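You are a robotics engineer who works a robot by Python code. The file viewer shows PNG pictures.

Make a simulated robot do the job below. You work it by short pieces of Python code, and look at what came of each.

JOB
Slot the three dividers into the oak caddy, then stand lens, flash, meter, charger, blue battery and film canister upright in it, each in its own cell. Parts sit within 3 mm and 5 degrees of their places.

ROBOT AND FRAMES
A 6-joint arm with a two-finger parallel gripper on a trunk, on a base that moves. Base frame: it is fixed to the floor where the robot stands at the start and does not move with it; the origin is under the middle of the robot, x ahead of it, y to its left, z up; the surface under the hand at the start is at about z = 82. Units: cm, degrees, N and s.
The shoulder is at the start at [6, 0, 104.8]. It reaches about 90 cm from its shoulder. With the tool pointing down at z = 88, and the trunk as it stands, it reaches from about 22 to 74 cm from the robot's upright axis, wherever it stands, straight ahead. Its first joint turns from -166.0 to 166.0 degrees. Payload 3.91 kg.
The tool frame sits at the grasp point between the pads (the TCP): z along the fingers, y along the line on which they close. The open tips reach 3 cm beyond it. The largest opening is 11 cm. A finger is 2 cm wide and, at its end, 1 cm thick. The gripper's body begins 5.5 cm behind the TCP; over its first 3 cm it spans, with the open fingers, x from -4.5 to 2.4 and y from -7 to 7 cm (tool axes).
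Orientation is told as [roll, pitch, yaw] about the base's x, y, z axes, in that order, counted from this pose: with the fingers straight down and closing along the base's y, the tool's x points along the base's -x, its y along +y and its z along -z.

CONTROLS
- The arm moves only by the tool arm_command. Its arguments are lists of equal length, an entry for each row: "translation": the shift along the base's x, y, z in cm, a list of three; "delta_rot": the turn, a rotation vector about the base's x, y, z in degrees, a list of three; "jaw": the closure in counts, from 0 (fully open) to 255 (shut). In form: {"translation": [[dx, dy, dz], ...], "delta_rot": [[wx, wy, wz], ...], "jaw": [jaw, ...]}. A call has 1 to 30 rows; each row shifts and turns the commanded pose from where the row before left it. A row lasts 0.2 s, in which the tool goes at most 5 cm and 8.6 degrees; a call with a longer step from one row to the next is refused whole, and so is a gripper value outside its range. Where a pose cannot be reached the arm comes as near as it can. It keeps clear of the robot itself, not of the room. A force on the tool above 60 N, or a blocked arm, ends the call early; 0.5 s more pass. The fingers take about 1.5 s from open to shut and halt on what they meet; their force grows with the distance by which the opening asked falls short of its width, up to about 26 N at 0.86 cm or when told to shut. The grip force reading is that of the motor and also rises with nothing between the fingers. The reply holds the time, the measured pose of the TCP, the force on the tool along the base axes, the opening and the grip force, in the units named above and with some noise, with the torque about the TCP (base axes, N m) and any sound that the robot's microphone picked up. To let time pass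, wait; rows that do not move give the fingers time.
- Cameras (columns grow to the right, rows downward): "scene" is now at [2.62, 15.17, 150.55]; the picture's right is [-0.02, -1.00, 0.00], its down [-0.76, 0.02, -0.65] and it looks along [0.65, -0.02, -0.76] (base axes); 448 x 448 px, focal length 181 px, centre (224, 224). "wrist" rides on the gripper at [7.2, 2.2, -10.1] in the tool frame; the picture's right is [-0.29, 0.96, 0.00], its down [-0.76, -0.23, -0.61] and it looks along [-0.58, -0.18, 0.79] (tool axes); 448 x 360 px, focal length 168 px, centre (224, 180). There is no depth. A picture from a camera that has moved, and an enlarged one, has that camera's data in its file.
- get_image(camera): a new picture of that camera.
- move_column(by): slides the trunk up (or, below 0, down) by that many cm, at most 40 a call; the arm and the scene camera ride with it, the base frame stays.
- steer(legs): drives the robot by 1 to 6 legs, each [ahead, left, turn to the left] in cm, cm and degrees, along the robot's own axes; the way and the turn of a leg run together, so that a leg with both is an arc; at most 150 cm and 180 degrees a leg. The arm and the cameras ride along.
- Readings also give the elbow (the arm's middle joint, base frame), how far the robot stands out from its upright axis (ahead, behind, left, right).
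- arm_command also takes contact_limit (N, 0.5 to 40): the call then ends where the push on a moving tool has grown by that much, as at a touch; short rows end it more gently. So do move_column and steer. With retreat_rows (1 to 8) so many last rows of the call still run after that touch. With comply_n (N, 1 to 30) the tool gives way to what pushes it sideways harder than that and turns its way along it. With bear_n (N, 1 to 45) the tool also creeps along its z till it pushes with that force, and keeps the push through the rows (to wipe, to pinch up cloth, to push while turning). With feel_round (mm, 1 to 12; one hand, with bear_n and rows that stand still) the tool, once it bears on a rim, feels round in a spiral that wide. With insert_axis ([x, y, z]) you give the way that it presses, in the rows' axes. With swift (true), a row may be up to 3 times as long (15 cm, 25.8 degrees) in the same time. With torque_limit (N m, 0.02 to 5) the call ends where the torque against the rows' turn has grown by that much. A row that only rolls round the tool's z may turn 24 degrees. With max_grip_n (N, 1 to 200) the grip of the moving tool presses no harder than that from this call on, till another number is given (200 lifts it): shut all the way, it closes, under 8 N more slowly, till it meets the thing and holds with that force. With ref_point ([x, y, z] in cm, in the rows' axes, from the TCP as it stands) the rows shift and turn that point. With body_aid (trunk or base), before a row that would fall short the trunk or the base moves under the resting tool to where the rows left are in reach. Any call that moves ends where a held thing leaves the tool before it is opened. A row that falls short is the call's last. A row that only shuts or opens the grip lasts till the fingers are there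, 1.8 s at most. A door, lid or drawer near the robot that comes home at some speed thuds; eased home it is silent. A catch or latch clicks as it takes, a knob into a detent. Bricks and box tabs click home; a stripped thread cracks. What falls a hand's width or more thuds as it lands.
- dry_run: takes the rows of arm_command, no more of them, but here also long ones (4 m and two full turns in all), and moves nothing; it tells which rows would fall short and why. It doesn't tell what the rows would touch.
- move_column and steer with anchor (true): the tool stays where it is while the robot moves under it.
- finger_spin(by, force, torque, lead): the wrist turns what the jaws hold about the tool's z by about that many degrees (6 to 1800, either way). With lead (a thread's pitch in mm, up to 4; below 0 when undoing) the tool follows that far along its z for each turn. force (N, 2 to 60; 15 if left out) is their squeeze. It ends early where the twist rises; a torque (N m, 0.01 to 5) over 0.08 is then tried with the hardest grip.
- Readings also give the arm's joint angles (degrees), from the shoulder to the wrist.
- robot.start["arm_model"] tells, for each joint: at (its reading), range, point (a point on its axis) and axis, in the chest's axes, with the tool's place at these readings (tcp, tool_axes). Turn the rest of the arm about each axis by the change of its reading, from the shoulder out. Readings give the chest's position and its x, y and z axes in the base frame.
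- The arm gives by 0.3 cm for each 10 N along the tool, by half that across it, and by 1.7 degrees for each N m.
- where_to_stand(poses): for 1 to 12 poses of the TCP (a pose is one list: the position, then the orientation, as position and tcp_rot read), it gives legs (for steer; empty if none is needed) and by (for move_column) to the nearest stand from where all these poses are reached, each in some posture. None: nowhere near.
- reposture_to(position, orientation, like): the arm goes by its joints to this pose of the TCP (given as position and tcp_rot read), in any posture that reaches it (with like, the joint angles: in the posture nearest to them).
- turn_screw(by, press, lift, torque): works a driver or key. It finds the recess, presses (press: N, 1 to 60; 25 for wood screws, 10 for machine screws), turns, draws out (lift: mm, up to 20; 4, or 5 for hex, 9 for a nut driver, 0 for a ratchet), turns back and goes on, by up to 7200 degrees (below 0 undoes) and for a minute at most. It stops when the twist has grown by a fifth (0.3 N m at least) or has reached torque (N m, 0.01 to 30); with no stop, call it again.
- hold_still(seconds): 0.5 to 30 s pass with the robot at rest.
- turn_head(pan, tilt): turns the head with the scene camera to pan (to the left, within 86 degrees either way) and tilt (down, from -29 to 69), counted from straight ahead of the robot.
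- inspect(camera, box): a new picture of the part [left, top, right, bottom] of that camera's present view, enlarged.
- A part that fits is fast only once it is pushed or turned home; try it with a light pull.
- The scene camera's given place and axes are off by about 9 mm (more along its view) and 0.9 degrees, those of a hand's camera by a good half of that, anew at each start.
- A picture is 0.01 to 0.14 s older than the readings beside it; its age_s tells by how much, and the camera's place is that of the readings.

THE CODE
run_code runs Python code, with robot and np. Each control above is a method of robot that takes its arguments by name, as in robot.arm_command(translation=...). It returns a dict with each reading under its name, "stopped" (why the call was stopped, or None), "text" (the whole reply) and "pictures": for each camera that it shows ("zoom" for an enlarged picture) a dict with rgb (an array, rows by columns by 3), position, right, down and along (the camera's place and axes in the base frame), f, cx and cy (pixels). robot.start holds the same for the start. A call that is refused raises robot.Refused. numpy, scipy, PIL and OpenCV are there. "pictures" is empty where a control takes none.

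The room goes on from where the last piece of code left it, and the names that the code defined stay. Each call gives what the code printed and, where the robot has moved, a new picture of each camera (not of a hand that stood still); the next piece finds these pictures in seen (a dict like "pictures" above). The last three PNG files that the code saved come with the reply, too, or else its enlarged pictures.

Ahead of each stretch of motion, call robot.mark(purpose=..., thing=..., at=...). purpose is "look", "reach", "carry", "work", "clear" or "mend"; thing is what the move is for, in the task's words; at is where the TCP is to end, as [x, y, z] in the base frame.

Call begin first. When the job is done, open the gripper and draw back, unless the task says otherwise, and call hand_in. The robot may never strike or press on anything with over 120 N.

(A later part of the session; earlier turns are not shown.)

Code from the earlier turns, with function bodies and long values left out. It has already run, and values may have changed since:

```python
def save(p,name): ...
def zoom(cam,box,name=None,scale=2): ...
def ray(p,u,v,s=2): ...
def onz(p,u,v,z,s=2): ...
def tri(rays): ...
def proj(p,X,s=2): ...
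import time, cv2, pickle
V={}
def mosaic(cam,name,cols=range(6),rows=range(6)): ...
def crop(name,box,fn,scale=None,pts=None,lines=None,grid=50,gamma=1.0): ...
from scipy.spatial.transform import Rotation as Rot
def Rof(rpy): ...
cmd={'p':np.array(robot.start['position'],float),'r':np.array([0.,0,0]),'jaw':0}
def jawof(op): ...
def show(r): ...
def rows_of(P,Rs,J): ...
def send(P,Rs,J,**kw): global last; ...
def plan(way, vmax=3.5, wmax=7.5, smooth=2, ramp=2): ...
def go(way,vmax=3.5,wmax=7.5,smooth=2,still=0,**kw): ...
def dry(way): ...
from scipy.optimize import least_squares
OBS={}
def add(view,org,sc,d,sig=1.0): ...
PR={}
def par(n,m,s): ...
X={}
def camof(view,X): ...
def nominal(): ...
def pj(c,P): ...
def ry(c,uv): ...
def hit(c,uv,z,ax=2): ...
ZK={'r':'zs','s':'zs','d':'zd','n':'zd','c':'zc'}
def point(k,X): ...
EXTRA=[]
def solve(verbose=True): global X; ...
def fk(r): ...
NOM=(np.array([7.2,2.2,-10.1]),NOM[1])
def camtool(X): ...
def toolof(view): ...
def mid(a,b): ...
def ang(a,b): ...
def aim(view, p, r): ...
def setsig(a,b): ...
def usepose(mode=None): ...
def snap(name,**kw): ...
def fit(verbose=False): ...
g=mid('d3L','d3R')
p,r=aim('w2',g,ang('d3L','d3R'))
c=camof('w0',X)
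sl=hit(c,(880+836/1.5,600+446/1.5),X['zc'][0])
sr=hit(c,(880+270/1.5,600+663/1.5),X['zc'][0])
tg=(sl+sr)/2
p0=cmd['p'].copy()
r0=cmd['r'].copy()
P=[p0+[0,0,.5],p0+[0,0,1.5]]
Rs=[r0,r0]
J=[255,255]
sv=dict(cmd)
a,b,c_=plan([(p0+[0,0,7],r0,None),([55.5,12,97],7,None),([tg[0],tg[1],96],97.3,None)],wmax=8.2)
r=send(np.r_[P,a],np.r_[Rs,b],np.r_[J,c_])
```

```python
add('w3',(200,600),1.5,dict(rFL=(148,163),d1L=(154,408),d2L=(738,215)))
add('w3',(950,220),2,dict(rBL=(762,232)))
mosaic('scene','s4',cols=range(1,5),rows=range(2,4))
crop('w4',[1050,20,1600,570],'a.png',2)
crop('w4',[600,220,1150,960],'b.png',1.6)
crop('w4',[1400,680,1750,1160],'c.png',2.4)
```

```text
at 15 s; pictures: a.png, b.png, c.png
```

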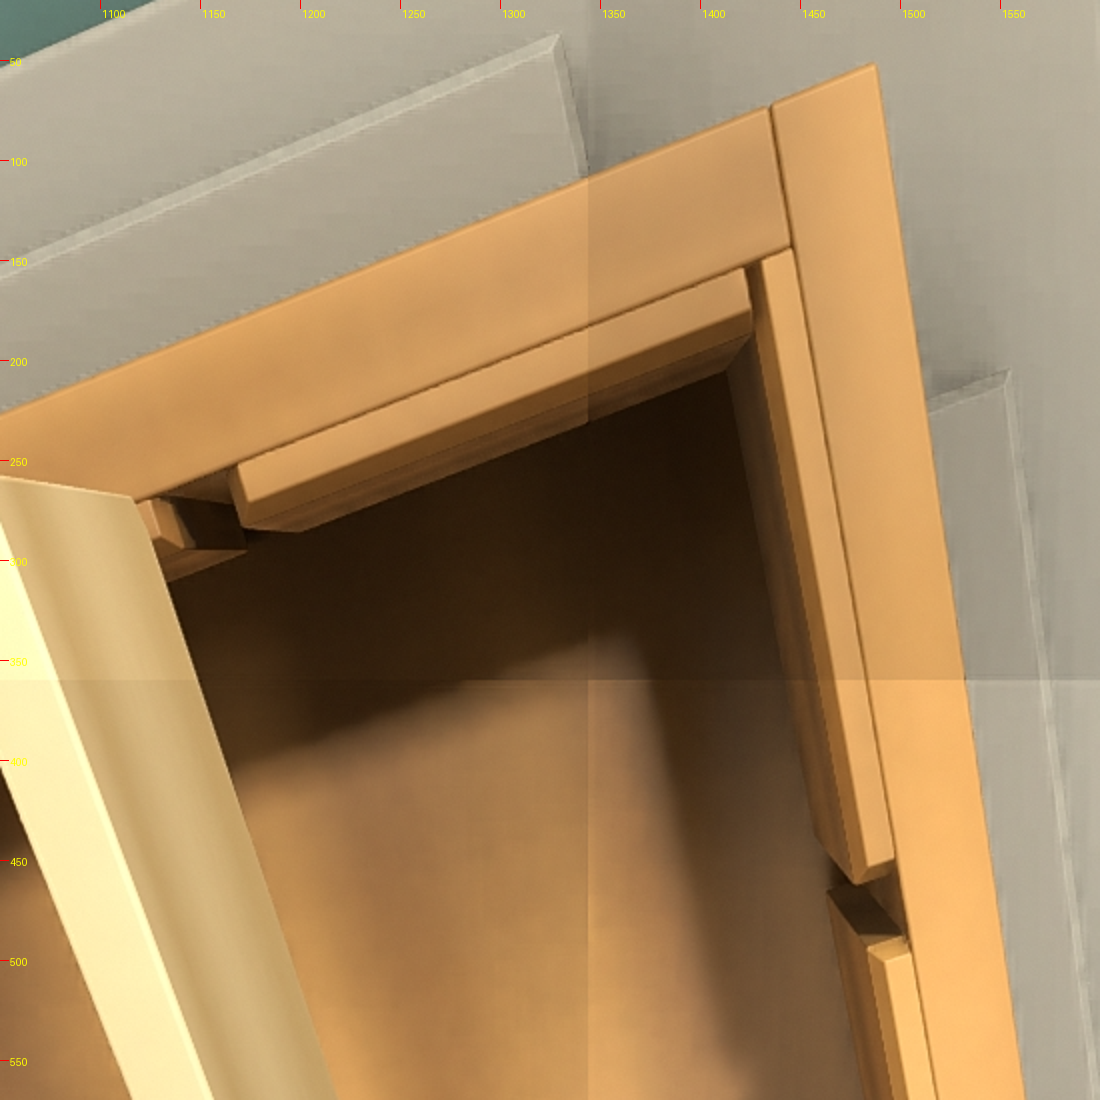

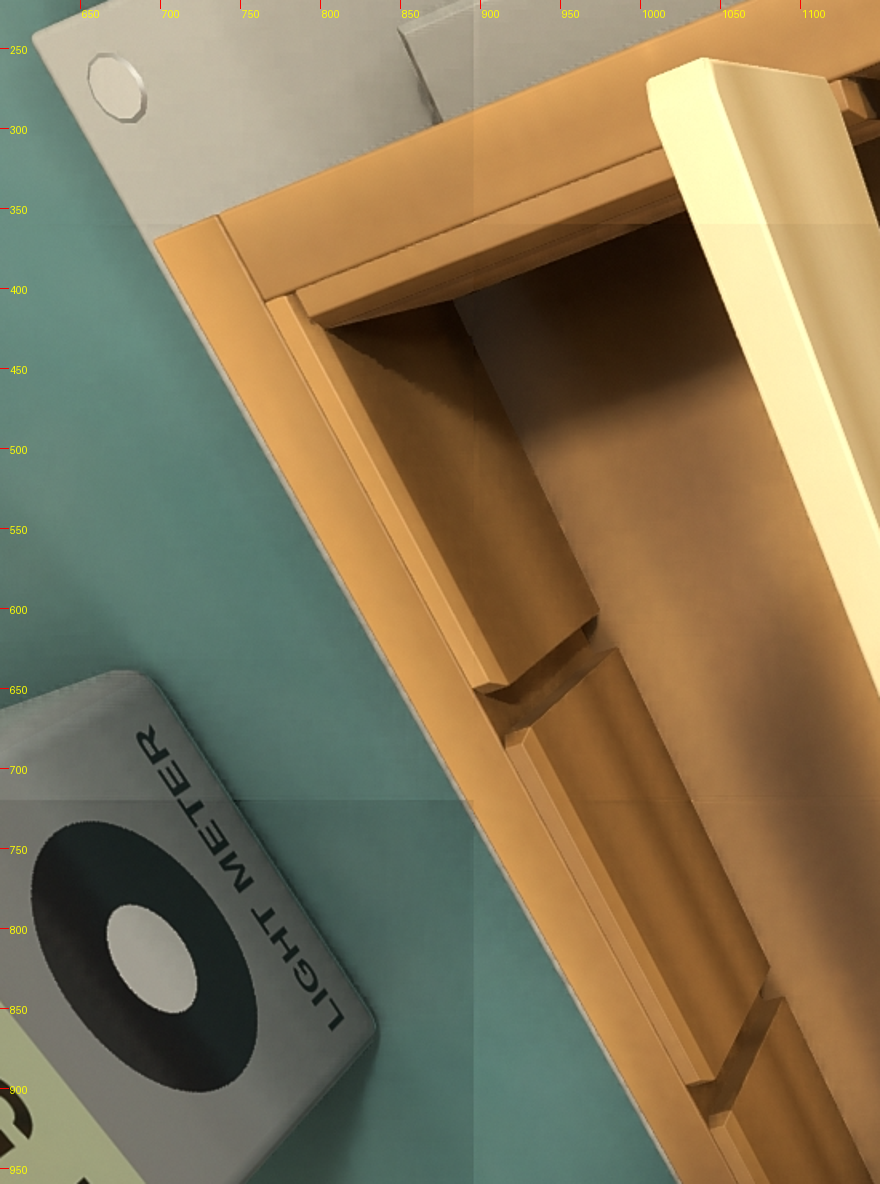

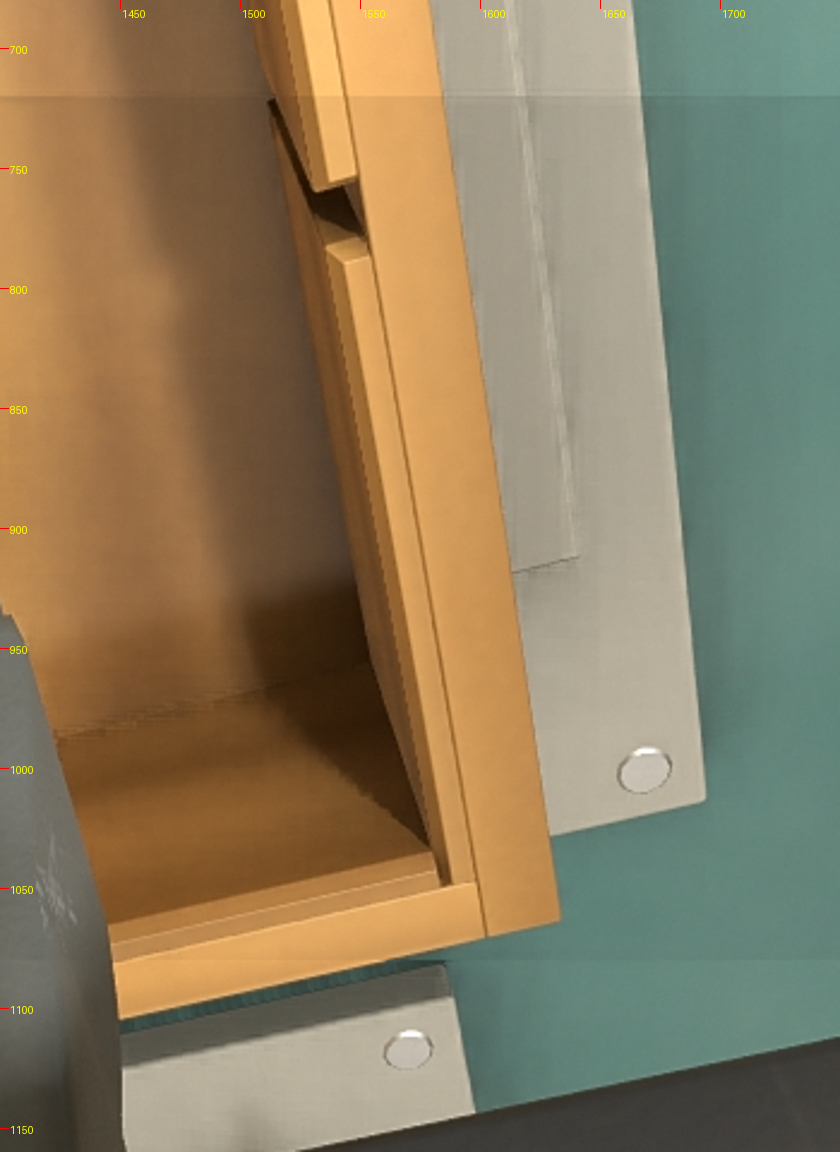

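```python
crop('s4',[1350,1250,1720,1530],'a.png',3.2)
crop('w0',[1170,740,1540,1120],'b.png',3)
crop('w0',[940,850,1300,1190],'c.png',3)
```

```text
at 15 s; pictures: a.png, b.png, c.png
```

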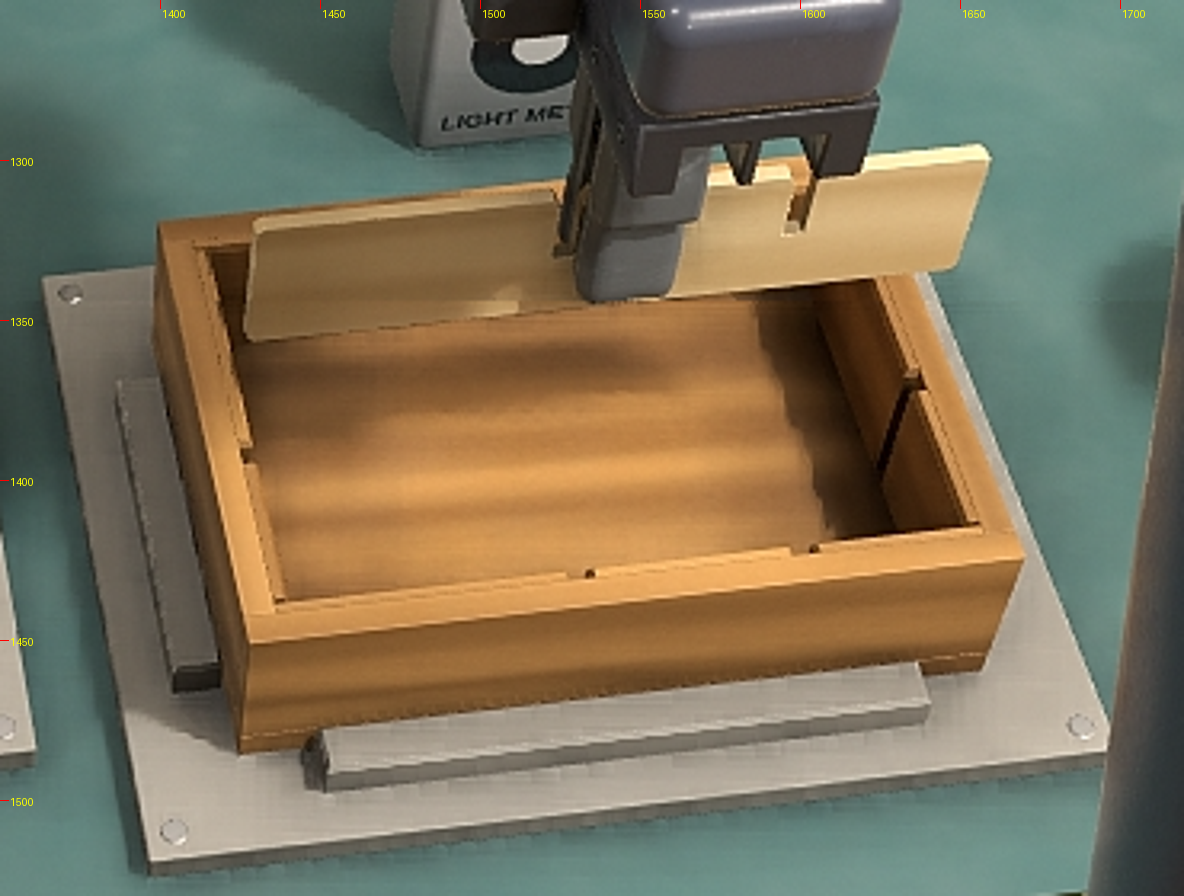

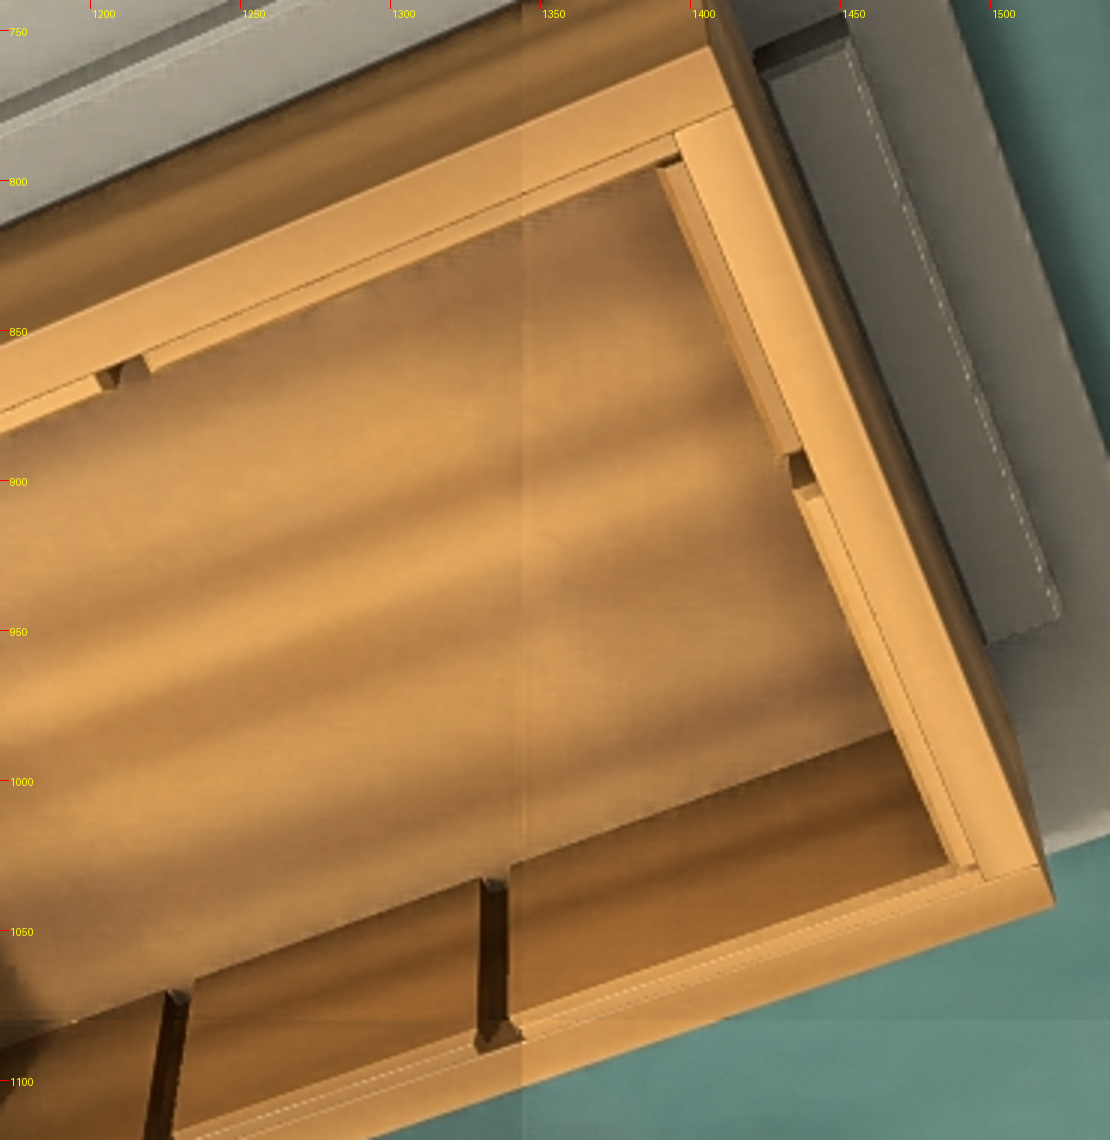

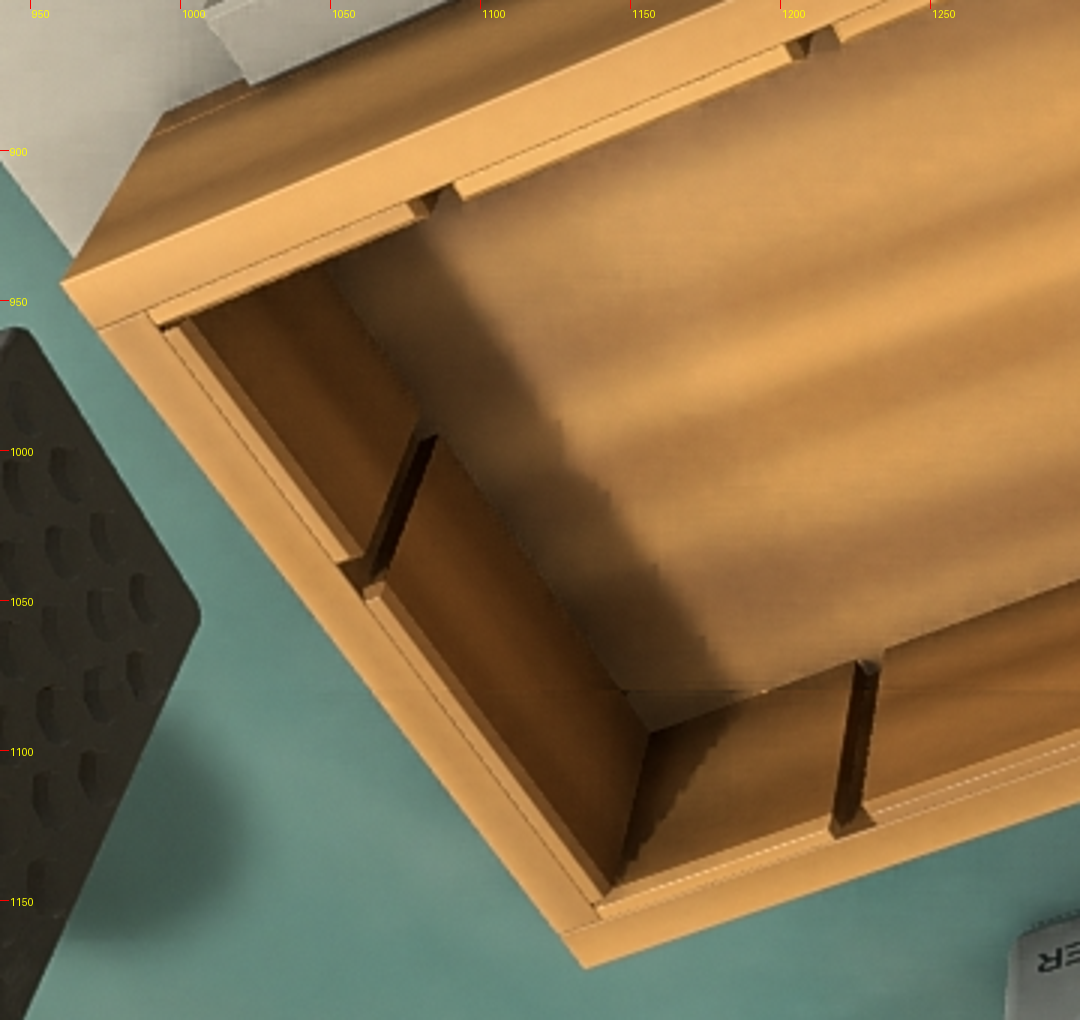

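```python
add('w4',(1050,20),2,dict(cFR=(876,63),jFR=(771,106),iFR=(792,246),kRF=(237,463),kRB=(148,499),kF2R=(893,860),kF2L=(909,950)))
add('w4',(600,220),1.6,dict(cBR=(153,241),jBR=(218,215),iBR=(266,302),sBR=(115,88),kB2R=(474,688),kB2L=(507,748),kB1R=(686,1083),kB1L=(710,1129),gB2R=(599,609),gB2L=(617,648),gB1R=(769,966),gB1L=(784,997)))
add('w4',(1400,680),2.4,dict(kF1R=(357,174),kF1L=(371,256),iFL=(476,882),jFL=(487,937),cFL=(561,920),sFL=(645,771),rFR=(408,1051)))
add('w0',(1170,740),3,dict(cFL=(709,45),jFL=(734,107),iFL=(673,132),kLF=(802,446),kLB=(822,495),iBL=(984,881),jBL=(1040,864),cBL=(1056,903),kF1L=(142,353),kF1R=(94,373),kB1L=(525,1039),kB1R=(476,1054),gB1L=(511,865),gB1R=(481,878)))
add('w0',(940,850),3,dict(cFR=(60,284),jFR=(98,332),iFR=(147,311),kRF=(338,566),kRB=(364,600),iBR=(602,919),jBR=(560,934),cBR=(586,969),kF2L=(452,181),kF2R=(406,201),kB2L=(877,824),kB2R=(832,839),gB2L=(885,649),gB2R=(856,659)))
add('s4',(1350,1250),3.2,dict(cFL=(249,643),cFR=(1024,556),cBL=(158,222),sBL=(70,293),sFL=(174,831),sFR=(1080,726)),0.6)
for k in ['cFL','cFR','cBL','cBR']: PR.pop('p_'+k);X.pop('p_'+k)
par('cad',[53.6,0.9,7.3],5);par('cdim',[6.25,8.8,5.45,8.0,-0.95,1.2,-3.9,0.35],1);par('cfl',[5.05,0.23,83.2],1)
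def c2w(p,Y=None):
    Y=X if Y is None else Y;c=Y['cad'];t=np.radians(c[2]);p=np.array(p,float)
    return np.stack([c[0]+p[...,0]*np.cos(t)-p[...,1]*np.sin(t),c[1]+p[...,0]*np.sin(t)+p[...,1]*np.cos(t),p[...,2]],-1)
def w2c(p):
    c=X['cad'];t=np.radians(c[2]);p=np.array(p,float);a=p[...,0]-c[0];b=p[...,1]-c[1]
    return np.stack([a*np.cos(t)+b*np.sin(t),-a*np.sin(t)+b*np.cos(t),p[...,2]],-1)
SG={'F':-1,'B':1,'L':1,'R':-1}
def point(k,Y):
    if k[0] in 'cijkg':
        A,B,a,b,u0,v1,v2,w=Y['cdim'];z=Y['zc'][0]
        if k[0] in 'cij': return c2w([SG[k[1]]*(A if k[0]=='c' else a),SG[k[2]]*(b if k[0]=='i' else B),z],Y)
        if k[0]=='g': a,w,z=Y['cfl']
        if k[1] in 'LR': return c2w([u0+SG[k[2]]*w,SG[k[1]]*b,z],Y)
        return c2w([SG[k[1]]*a,(v1 if k[2]=='1' else v2)+SG[k[3]]*w,z],Y)
    p=Y['p_'+k];return p if len(p)==3 else np.r_[p,Y[ZK[k[0]]]]
import inspect as _i
_par=par
def solve(verbose=True):
    global X,SD
    for (v,k),(uv,s) in OBS.items(): par('v_'+v,np.zeros(6),np.r_[[.04]*3,[.04]*3])
    for n in PR: X.setdefault(n,PR[n][0].copy())
    for (v,k),(uv,s) in OBS.items():
        if k[:2]!='f_' and k[0] not in 'cijkg' and 'p_'+k not in PR:
            if k[0] in ZK: par('p_'+k,hit(camof(v,X),uv,X[ZK[k[0]]][0])[:2],50)
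            else: par('p_'+k,hit(camof(v,X),uv,85),50)
            X['p_'+k]=PR['p_'+k][0].copy()
    names=list(PR);idx=np.cumsum([0]+[len(PR[n][0]) for n in names])
    un=lambda x:{n:x[idx[i]:idx[i+1]] for i,n in enumerate(names)}
    def errs(Y):
        C={v:camof(v,Y) for v in {a for a,b in OBS}};ct=camtool(Y);E={}
        PT={k:point(k,Y) for k in {b for a,b in OBS} if k[:2]!='f_'}
        for (v,k),(uv,s) in OBS.items():
            if k[:2]=='f_':
                sx=1 if k[2]=='p' else -1;sy=1 if k[3]=='p' else -1;F=Y['fing']
                E[(v,k)]=(pj(ct,[sx*F[0],sy*(V[v]['opening']/2+F[1]),F[2]])-uv)/(s*2)
            else: E[(v,k)]=(pj(C[v],PT[k])-uv)/s
        return E
    def res(x):
        Y=un(x)
        return np.concatenate(list(errs(Y).values())+[(Y[n]-PR[n][0])/PR[n][1] for n in names]+[np.atleast_1d(f(Y)) for f in EXTRA])
    sol=least_squares(res,np.concatenate([X[n] for n in names]),loss='soft_l1',f_scale=2,x_scale='jac',max_nfev=25,ftol=1e-5)
    X=un(sol.x);SD=un(np.sqrt(np.diag(np.linalg.inv(sol.jac.T@sol.jac))))
    if verbose:
        for n in names: print(n,np.round(X[n],3).tolist(),'+-',SD[n])
    print('cost',sol.cost,{k:np.round(e,1).tolist() for k,e in errs(X).items() if np.abs(e).max()>1.8})
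fit(True)
ct=camtool(X)
for uv in [(159,125),(466,936),(518,1070)]: print(hit(ct,(950+uv[0]/2,220+uv[1]/2),0,1))
tp,tr=toolof('w3');print(tp,tr,[Rof(tr).T@(point(k,X)-tp) for k in ['d3L','nA1','nA2','nB1','nB2','d3R']])
tp,tr=toolof('w4');print(tp,tr,w2c(tp))
```

```text
wrist [0.47, 0.295, -0.152, -0.336, 0.195, -0.305, -0.002] +- [0.05 0.08 0.11 0.08 0.11 0.12 0.  ]
scene [0.282, -0.099, -0.399, -0.287, -0.805, -0.597, -0.0] +- [0.26 0.26 0.31 0.17 0.18 0.13 0.  ]
zs [82.758] +- [0.13]
zd [86.447] +- [0.13]
zc [87.325] +- [0.13]
fing [0.971, 0.063, 3.033] +- [0.02 0.02 0.1 ]
v_w1 [0.02, 0.025, 0.002, 0.013, -0.008, -0.042] +- [0.05 0.05 0.03 0.07 0.07 0.05]
v_w0 [-0.008, 0.033, -0.003, -0.011, 0.026, -0.045] +- [0.05 0.06 0.03 0.07 0.07 0.05]
v_s1 [-0.002, 0.001, 0.001, 0.003, 0.002, 0.002] +- [0.02 0.02 0.02 0.03 0.03 0.04]
v_s0 [0.001, -0.001, -0.001, 0.0, 0.002, 0.003] +- [0.02 0.02 0.02 0.03 0.03 0.04]
p_rFL [45.35, 27.788] +- [0.06 0.06]
p_rFR [47.015, 14.31] +- [0.05 0.05]
p_sFL [44.174, 10.434] +- [0.05 0.05]
p_d1L [47.79, 26.616] +- [0.06 0.06]
p_d1R [49.135, 15.997] +- [0.05 0.05]
p_d2L [53.242, 27.296] +- [0.06 0.05]
p_d2R [54.581, 16.639] +- [0.05 0.05]
p_d3L [58.369, 30.551] +- [0.06 0.06]
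p_rBL [60.795, 29.696] +- [0.06 0.06]
p_nA1 [58.811, 27.013] +- [0.06 0.05]
p_nA2 [58.911, 26.254] +- [0.06 0.05]
p_nB1 [59.45, 21.836] +- [0.05 0.05]
p_nB2 [59.551, 21.108] +- [0.05 0.05]
p_d3R [60.377, 14.751] +- [0.05 0.05]
p_rBR [62.47, 16.235] +- [0.06 0.06]
p_sBL [60.217, 12.409] +- [0.06 0.05]
p_sFR [46.819, -10.757] +- [0.08 0.08]
nom [0.0, -0.004, -0.008] +- [0.04 0.04 0.05]
v_w2 [-0.081, 0.006, 0.021, -0.033, 0.001, 0.052] +- [0.05 0.04 0.03 0.07 0.07 0.05]
cad [53.502, 0.836, 7.083] +- [0.05 0.05 0.15]
cdim [6.26, 8.854, 5.516, 8.124, -0.989, 1.187, -3.991, 0.345] +- [0.02 0.03 0.02 0.02 0.01 0.01 0.02 0.01]
cfl [5.212, 0.252, 83.541] +- [0.03 0.01 0.14]
v_w3 [0.054, -0.057, -0.024, -0.001, -0.028, 0.031] +- [0.05 0.05 0.03 0.07 0.07 0.06]
v_w4 [0.008, -0.004, 0.002, 0.012, -0.01, -0.002] +- [0.06 0.06 0.03 0.07 0.07 0.06]
v_s4 [0.004, -0.002, 0.0, -0.002, -0.003, -0.001] +- [0.04 0.04 0.04 0.03 0.03 0.04]
p_sBR [62.854, -8.756] +- [0.08 0.07]
cost 29.934359300763887 {('w0', 'f_mp'): [0.6, -2.4]}
[7.84 0.   0.8 ]
[4.27 0.   0.75]
[3.5  0.   0.76]
[59.3  22.76 87.14] [  0.19   0.11 -82.64] [array([7.84, 0.07, 0.71]), array([4.28, 0.06, 0.7 ]), array([3.51, 0.06, 0.7 ]), array([-0.94,  0.03,  0.69]), array([-1.68,  0.03,  0.69]), array([-8.09,  0.04,  0.67])]
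[52.42  0.79 96.06] [ 0.08 -0.14 97.29] [-1.08  0.08 96.06]
at 15 s; pictures: none, as the robot has not moved
```

```python
def autoloc(view,keys=None,refs=None,rad=32,h=16,thr=0.8,verbose=True):
    X.setdefault('v_'+view,np.zeros(6))
    img=V[view]['rgb'].astype(np.float32)
    for it in range(2):
        c=camof(view,X);M={}
        for (rv,k) in list(OBS):
            if rv[0]!='w' or rv==view or k[:2]=='f_' or (refs and rv not in refs): continue
            if keys is None and k[0] not in 'cijkrs': continue
            if keys is not None and not any(k.startswith(a) for a in keys): continue
            P=point(k,X)
            if (P-c[0])@c[1][:,2]<3: continue
            uv=pj(c,P);u0,v0=np.round(uv).astype(int);R_=(rad if it==0 else 6)+h
            if not(R_<u0<2688-R_ and R_<v0<1440-R_): continue
            cr=camof(rv,X);Q=P+np.array([[.5,.5,0],[-.5,.5,0],[-.5,-.5,0],[.5,-.5,0]])
            H=cv2.getPerspectiveTransform((pj(cr,Q)-.5).astype(np.float32),(pj(c,Q)-uv+h).astype(np.float32))
            T=cv2.warpPerspective(V[rv]['rgb'],H,(2*h+1,2*h+1),flags=cv2.INTER_CUBIC).astype(np.float32)
            A=img[v0-R_:v0+R_+1,u0-R_:u0+R_+1]
            s=cv2.matchTemplate(A,T,cv2.TM_CCOEFF_NORMED);j,i=np.unravel_index(s.argmax(),s.shape)
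            if s.max()<thr or min(i,j)==0 or max(i,j)==s.shape[0]-1: continue
            sub=lambda a,b,d:0.5*(a-d)/(a-2*b+d)
            m=np.array([u0-R_+h+i+sub(*s[j,i-1:i+2])+.5,v0-R_+h+j+sub(*s[j-1:j+2,i])+.5])
            if k not in M or M[k][0]<s.max(): M[k]=(s.max(),m,P)
        if len(M)<2: print('too few',M.keys());return M
        def res(e):
            Y=dict(X);Y['v_'+view]=e;cc=camof(view,Y)
            return np.concatenate([pj(cc,P)-m for s,m,P in M.values()]+[e/np.r_[.08,.08,.04,[.09]*3]])
        e=least_squares(res,X['v_'+view],loss='soft_l1',f_scale=1.5).x
        e=least_squares(res,e,loss='cauchy',f_scale=1.5).x;X['v_'+view]=e
    if verbose: print(view,'corr',e,{k:(round(float(s),2),np.round(pj(camof(view,X),P)-m,1).tolist()) for k,(s,m,P) in M.items()})
    tp,tr=toolof(view);print('tool',tp,tr,'in caddy',w2c(tp),tr[2]-X['cad'][2])
    return M
TH=X['cad'][2]
p,r=aim('w4',c2w([-0.989,-0.125,92.25]),90+TH);print(p-cmd['p'],r)
go([(p,r,None)],vmax=2)
snap('w5');M=autoloc('w5')
def allpts(v): return [pj(camof(v,X),point(k,X)) for k in {b for a,b in OBS} if k[0] in 'cijkrsg']
crop('w5',[500,0,2000,1300],'a.png',0.8,grid=100,pts=allpts('w5'))
```

```text
[ 0.11 -0.2  -3.81] [-0.08  0.14 97.09]
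{'time': 16.5, 'stopped': None, 'position': [52.51, 0.56, 92.29], 'tcp_rot': [0.1, -0.1, 97.3], 'force': [0.1, 0.1, -0.4], 'ft_torque': [0.0, 0.02, 0.01], 'opening': 0.32, 'grip_force': 25.9, 'joint angles': [-0.5, 39.5, 0.0, 86.1, 0.2, 54.4, -96.9]}
  > joints allow a turn about the tool's z of: [270.0, -70.0]
w5 corr [-0.11 -0.02  0.03  0.03  0.06  0.01] {'cBR': (0.94, [-2.4, -0.9]), 'jFR': (0.98, [0.1, -0.3]), 'iFR': (0.97, [0.0, -0.1]), 'kF2R': (0.99, [0.0, -0.0]), 'kF2L': (0.98, [0.1, 0.3]), 'jBR': (0.98, [-0.1, 0.1]), 'iBR': (0.93, [-0.0, -0.0]), 'sBR': (0.86, [1.1, 1.2]), 'kB2R': (0.98, [0.1, -0.0]), 'kB2L': (0.99, [0.2, 0.1]), 'kB1R': (0.95, [0.0, -0.2]), 'kB1L': (0.95, [0.0, 0.0]), 'kF1R': (0.98, [-0.0, 0.3]), 'kF1L': (0.98, [0.0, 0.4]), 'sFL': (0.85, [-0.1, -0.5])}
tool [52.39  0.56 92.27] [ 0.12 -0.19 97.27] in caddy [-1.13 -0.14 92.27] 90.18747372973385
at 17 s; pictures: scene, wrist, a.png
```

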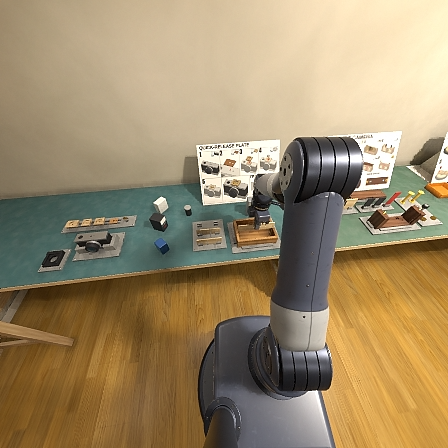

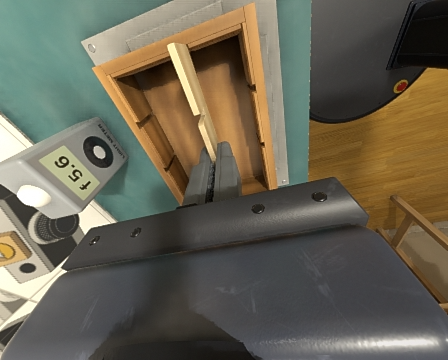

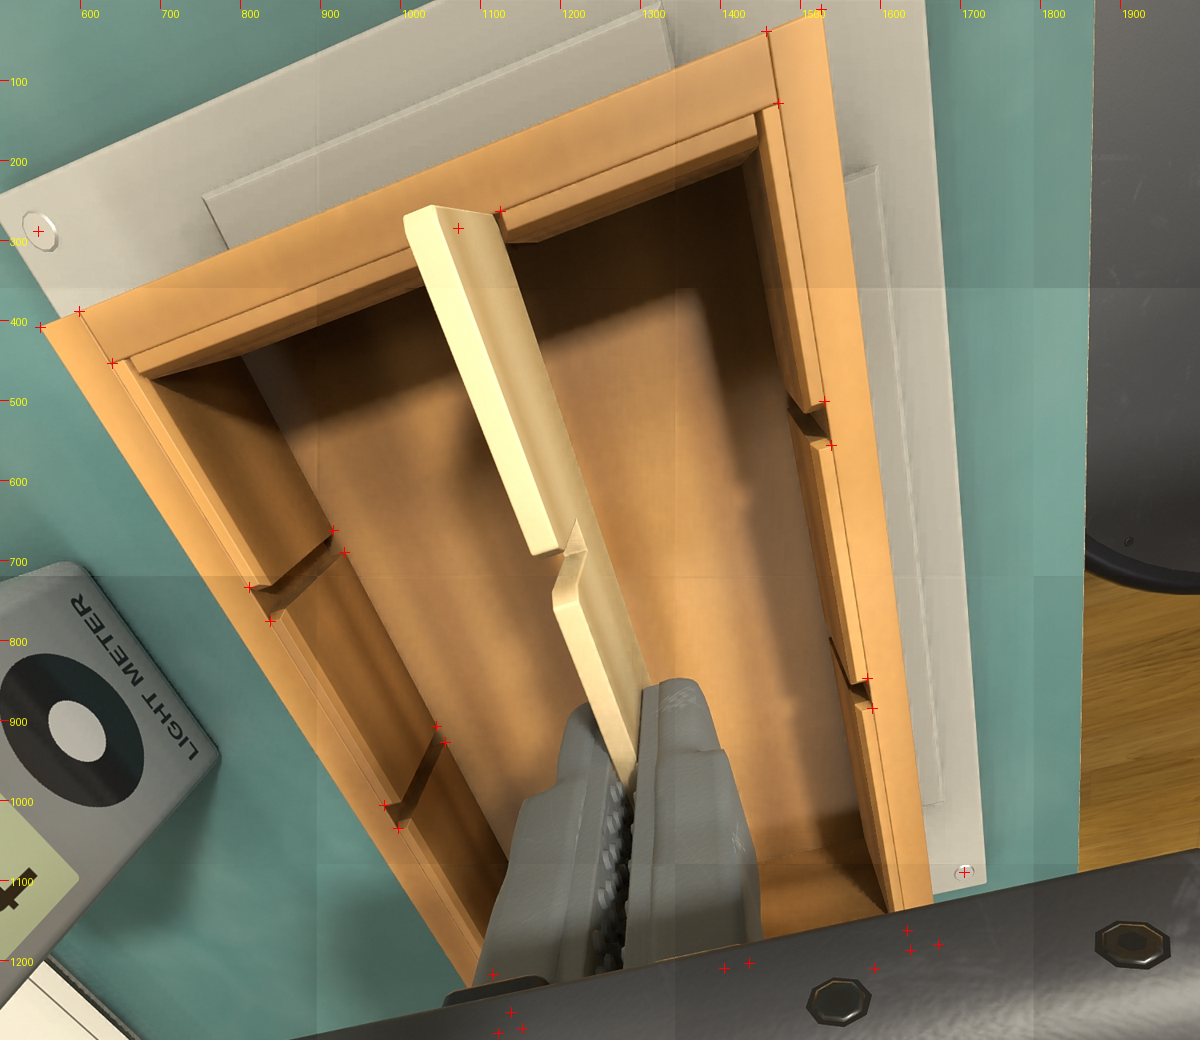

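```python
def duv(du,dv,dz=0): return c2w([du,dv,dz])-c2w([0,0,0])
def step(d,dr=(0,0,0),n=1,still=0,jaw=None,**kw):
    P=[cmd['p']+np.array(d)*(i+1)/n for i in range(n)];Rs=[cmd['r']+np.array(dr)*(i+1)/n for i in range(n)]
    P+=[P[-1]]*still;Rs+=[Rs[-1]]*still
    return send(P,Rs,[cmd['jaw'] if jaw is None else jaw]*len(P),**kw)
step(duv(0.16,0.0,-0.35),(0,0,-0.05))
snap('w6');M=autoloc('w6')
crop('w6',[980,200,1220,400],'a.png',4,pts=allpts('w6'))
mosaic('scene','s6',cols=range(3,4),rows=range(2,4))
crop('s6',[1380,1290,1680,1470],'b.png',4)
```

```text
{'time': 17.0, 'stopped': None, 'position': [52.77, 0.58, 91.84], 'tcp_rot': [0.1, -0.1, 97.3], 'force': [-0.1, -0.6, -0.3], 'ft_torque': [0.0, 0.03, -0.01], 'opening': 0.32, 'grip_force': 25.9, 'joint angles': [-0.5, 40.2, 0.0, 85.7, 0.2, 54.1, -96.8]}
  > joints allow a turn about the tool's z of: [260.0, -70.0]
w6 corr [-0.04 -0.04  0.08 -0.01  0.01 -0.05] {'cBR': (0.94, [-2.5, -0.9]), 'iFR': (0.94, [0.1, -0.2]), 'kRF': (0.98, [0.2, -0.0]), 'kF2R': (0.99, [0.0, -0.0]), 'kF2L': (0.99, [0.1, 0.7]), 'jBR': (0.98, [-0.1, 0.0]), 'iBR': (0.93, [0.0, 0.1]), 'sBR': (0.88, [0.5, 0.4]), 'kB2R': (0.98, [-0.0, 0.1]), 'kB2L': (0.97, [0.1, 0.4]), 'kB1R': (0.95, [-0.3, -0.5]), 'kB1L': (0.95, [0.3, 0.0]), 'kF1R': (0.98, [0.1, 0.3]), 'kF1L': (0.98, [-0.1, 0.0]), 'sFL': (0.84, [-0.1, -0.5])}
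tool [52.68  0.59 91.92] [ 0.11 -0.18 97.27] in caddy [-0.85 -0.14 91.92] 90.18778183270956
at 17 s; pictures: scene, wrist, a.png, b.png
```

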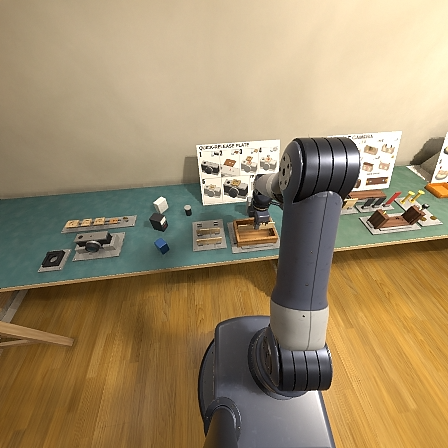

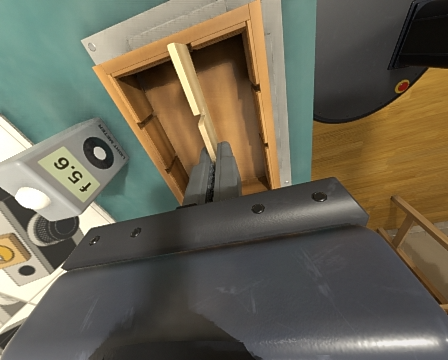

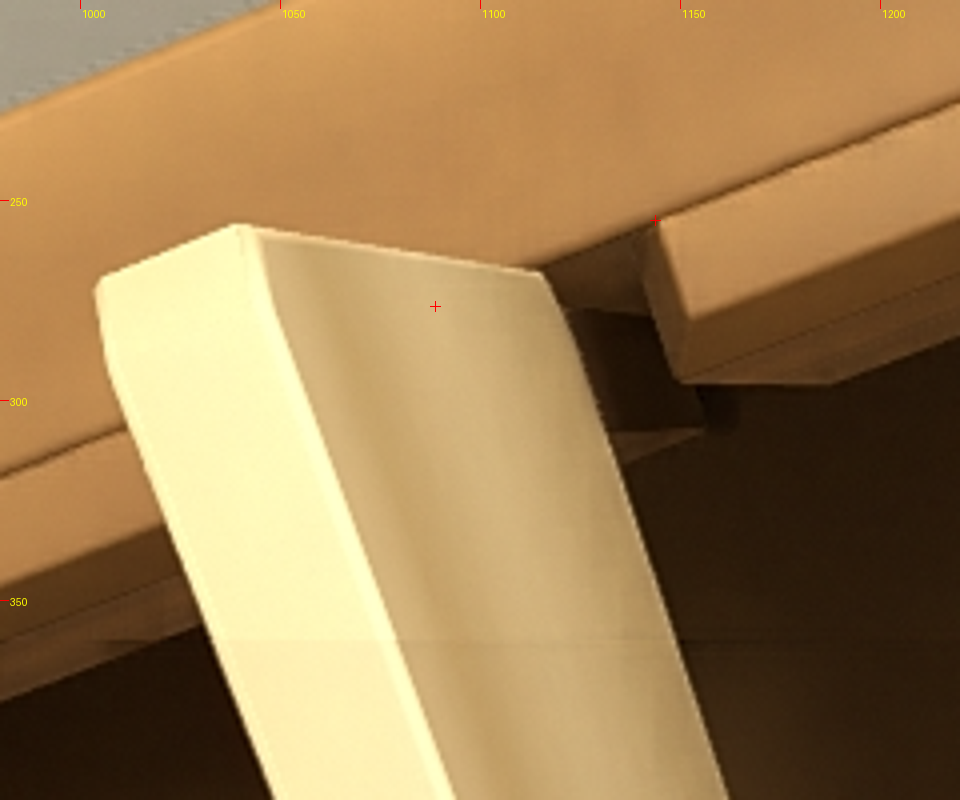

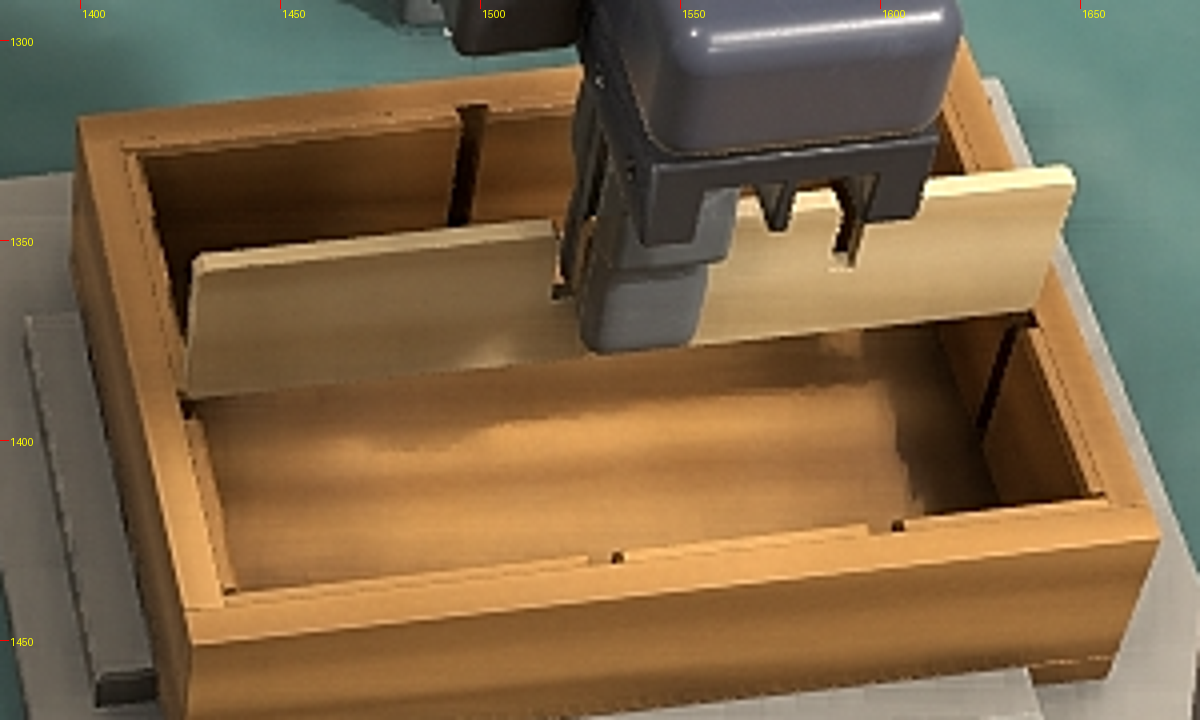

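```python
p0=cmd['p']+duv(-0.12,0,-0.08);r0=cmd['r'].copy();print(p0)
P=[p0]+[p0+[0,0,-d] for d in [0.2,0.45,0.8,1.3,1.8,2.3,2.8,3.3,3.6,3.85]]
r=send(P,[r0]*len(P),[255]*len(P),contact_limit=7)
snap('w7');M=autoloc('w7')
crop('w7',[400,0,1900,1300],'a.png',0.8,grid=100,pts=allpts('w7'))
mosaic('scene','s7',cols=range(3,4),rows=range(2,4))
crop('s7',[1380,1290,1680,1470],'b.png',4)
```

```text
[52.75  0.47 91.76]
{'time': 19.6, 'stopped': None, 'position': [52.69, 0.41, 87.86], 'tcp_rot': [0.1, -0.2, 96.8], 'force': [-1.6, 0.2, 3.0], 'ft_torque': [0.21, 0.03, 0.06], 'opening': 0.32, 'grip_force': 26.1, 'joint angles': [-0.5, 44.5, 0.0, 86.8, 0.3, 48.7, -96.7]}
  > joints allow a turn about the tool's z of: [270.0, -70.0]
w7 corr [-0.14  0.09  0.07  0.   -0.01  0.17] {'cBR': (0.9, [-1.8, -0.7]), 'iFR': (0.95, [-0.6, -0.3]), 'kRF': (0.99, [0.4, 0.1]), 'kRB': (0.93, [0.0, 0.1]), 'kF2R': (0.99, [-0.2, -0.5]), 'kF2L': (0.96, [-0.1, 0.7]), 'iBR': (0.93, [0.9, 0.3]), 'kB2R': (0.97, [0.4, 0.2]), 'kB2L': (0.97, [0.2, -0.1]), 'kB1R': (0.92, [0.1, -0.1]), 'kB1L': (0.93, [0.5, 0.1]), 'kF1R': (0.97, [0.1, -0.1]), 'kF1L': (0.97, [0.1, 0.4]), 'jBR': (0.88, [-0.5, 0.1])}
tool [52.56  0.61 87.96] [ 0.09 -0.19 96.98] in caddy [-0.96 -0.11 87.96] 89.89258684158256
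at 20 s; pictures: scene, wrist, a.png, b.png
```

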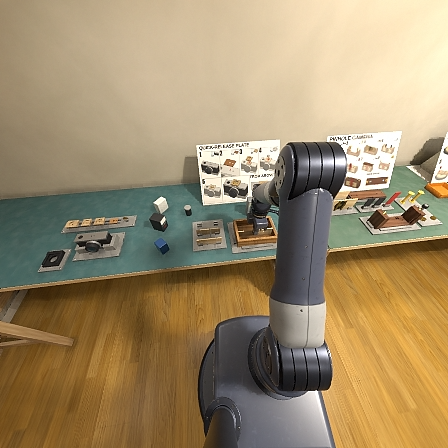

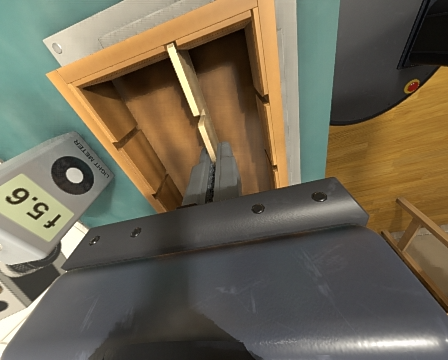

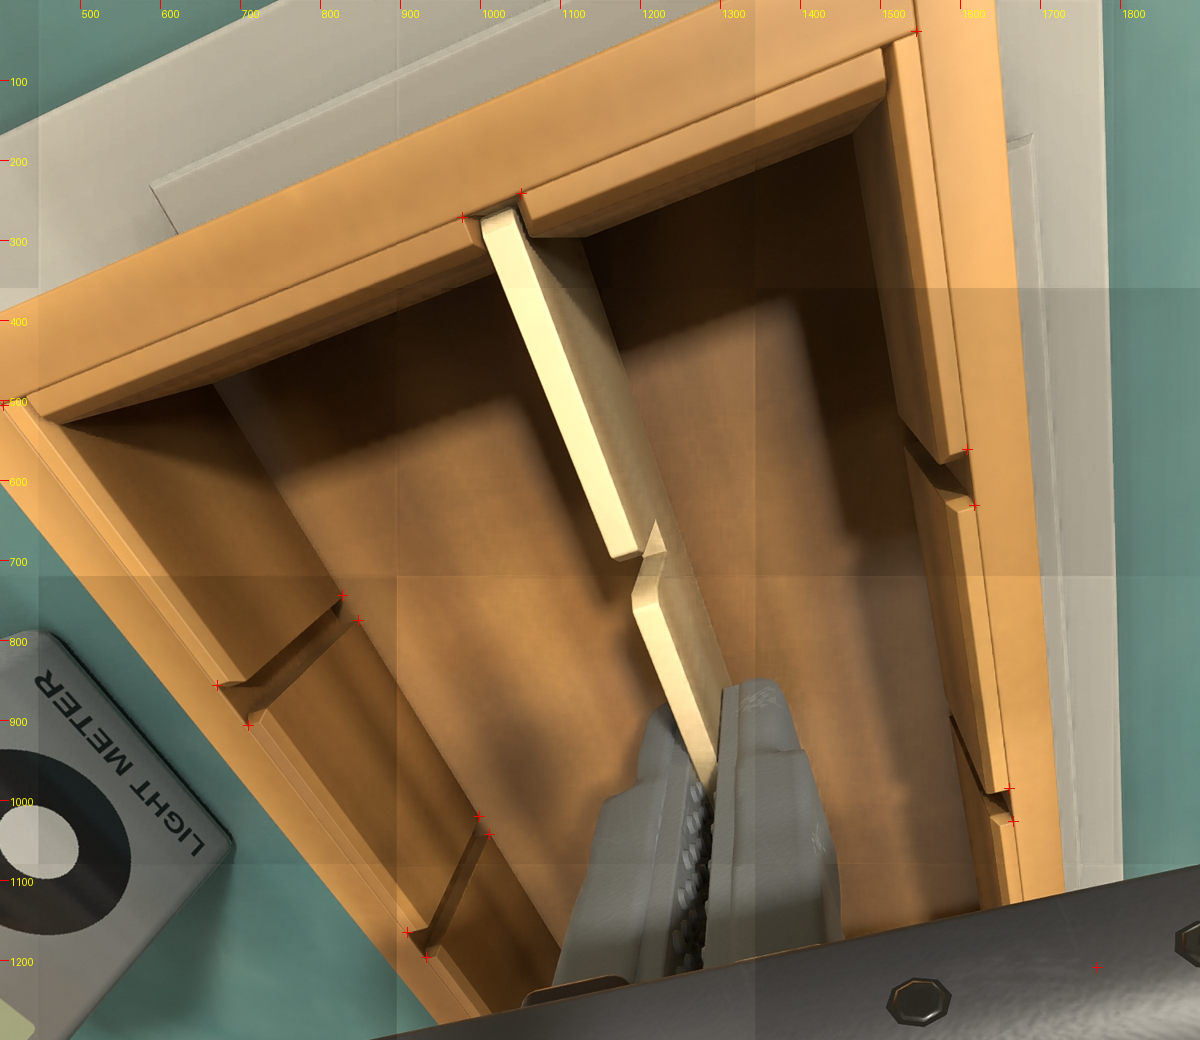

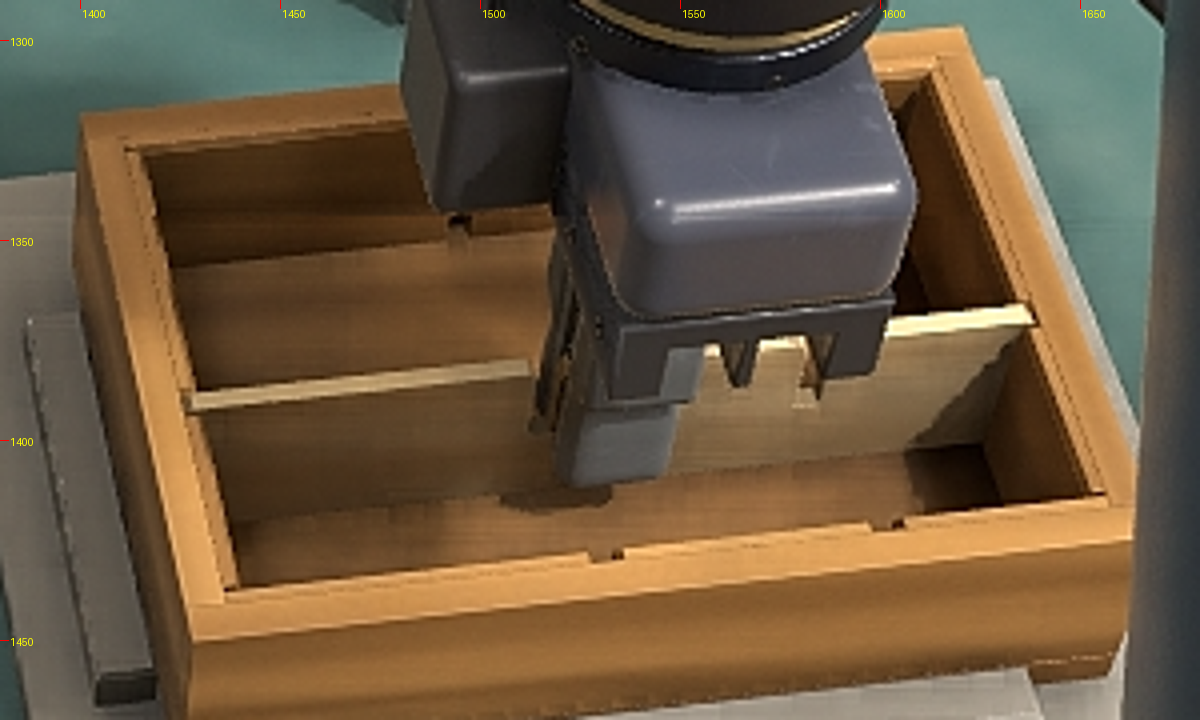

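```python
robot.mark(purpose='work',thing='long divider',at=(cmd['p']+[0,0,-.2]).tolist())
r=step([0,0,-0.22],contact_limit=8)
if r['force'][2]>4:
    robot.mark(purpose='clear',thing='long divider',at=(cmd['p']+[0,0,5]).tolist())
    step([0,0,0],jaw=jawof(2.6))
    g2=mid('d2L','d2R');dl=point('d2L',X)-point('d2R',X);dl/=np.linalg.norm(dl);g2=g2+0.85*dl+[0,0,0.7];y2=ang('d2R','d2L');print(g2,y2)
    robot.mark(purpose='reach',thing='first short divider',at=g2.tolist())
    p0=cmd['p'].copy()
    go([(p0+[0,0,7],cmd['r'],None),([g2[0]+.1,g2[1],94.5],y2,None),([g2[0]+.1,g2[1],90.5],y2,None)],vmax=3)
    snap('w8');M=autoloc('w8',keys=['r','s','d1','d2'])
    crop('w8',[400,0,2400,1300],'a.png',0.6,grid=100,pts=allpts('w8')+[pj(camof('w8',X),point(k,X)) for k in ['d1L','d1R','d2L','d2R']])
```

```text
{'time': 19.9, 'stopped': None, 'position': [52.68, 0.41, 87.85], 'tcp_rot': [0.0, -0.3, 96.8], 'force': [-0.4, -2.2, 4.3], 'ft_torque': [0.27, 0.0, -0.02], 'opening': 0.32, 'grip_force': 26.3, 'joint angles': [-0.4, 44.5, 0.0, 86.9, 0.4, 48.6, -96.7]}
  > joints allow a turn about the tool's z of: [270.0, -70.0]
{'time': 21.1, 'stopped': None, 'position': [52.72, 0.43, 87.83], 'tcp_rot': [0.0, -0.2, 96.8], 'force': [-0.1, -0.1, -1.2], 'ft_torque': [-0.03, 0.01, 0.01], 'opening': 2.62, 'grip_force': 0.0, 'joint angles': [-0.5, 44.5, 0.0, 86.8, 0.3, 48.6, -96.6]}
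  > mean force: [-0.17, 0.13, 0.12]
  > joints allow a turn about the tool's z of: [270.0, -70.0]
[53.81 22.81 87.15] 97.1644423272517
{'time': 25.1, 'stopped': None, 'position': [53.94, 22.86, 90.28], 'tcp_rot': [0.3, 0.0, 97.3], 'force': [0.1, 0.7, 0.3], 'ft_torque': [-0.02, 0.01, 0.0], 'opening': 2.62, 'grip_force': 0.1, 'joint angles': [-25.4, 49.4, 0.0, 71.4, 0.0, 59.3, -71.9]}
  > joints allow a turn about the tool's z of: [240.0, -100.0]
w8 corr [ 0.01  0.    0.2  -0.42 -0.01  0.01] {'rFR': (0.92, [-0.1, -6.2]), 'd1L': (0.91, [-0.3, -0.3]), 'd1R': (0.91, [1.3, 0.2]), 'd2R': (0.86, [-0.6, 0.5])}
tool [53.89 22.92 90.42] [ 0.31  0.44 97.34] in caddy [ 3.11 21.87 90.42] 90.25847649965937
at 25 s; pictures: scene, wrist, a.png
```

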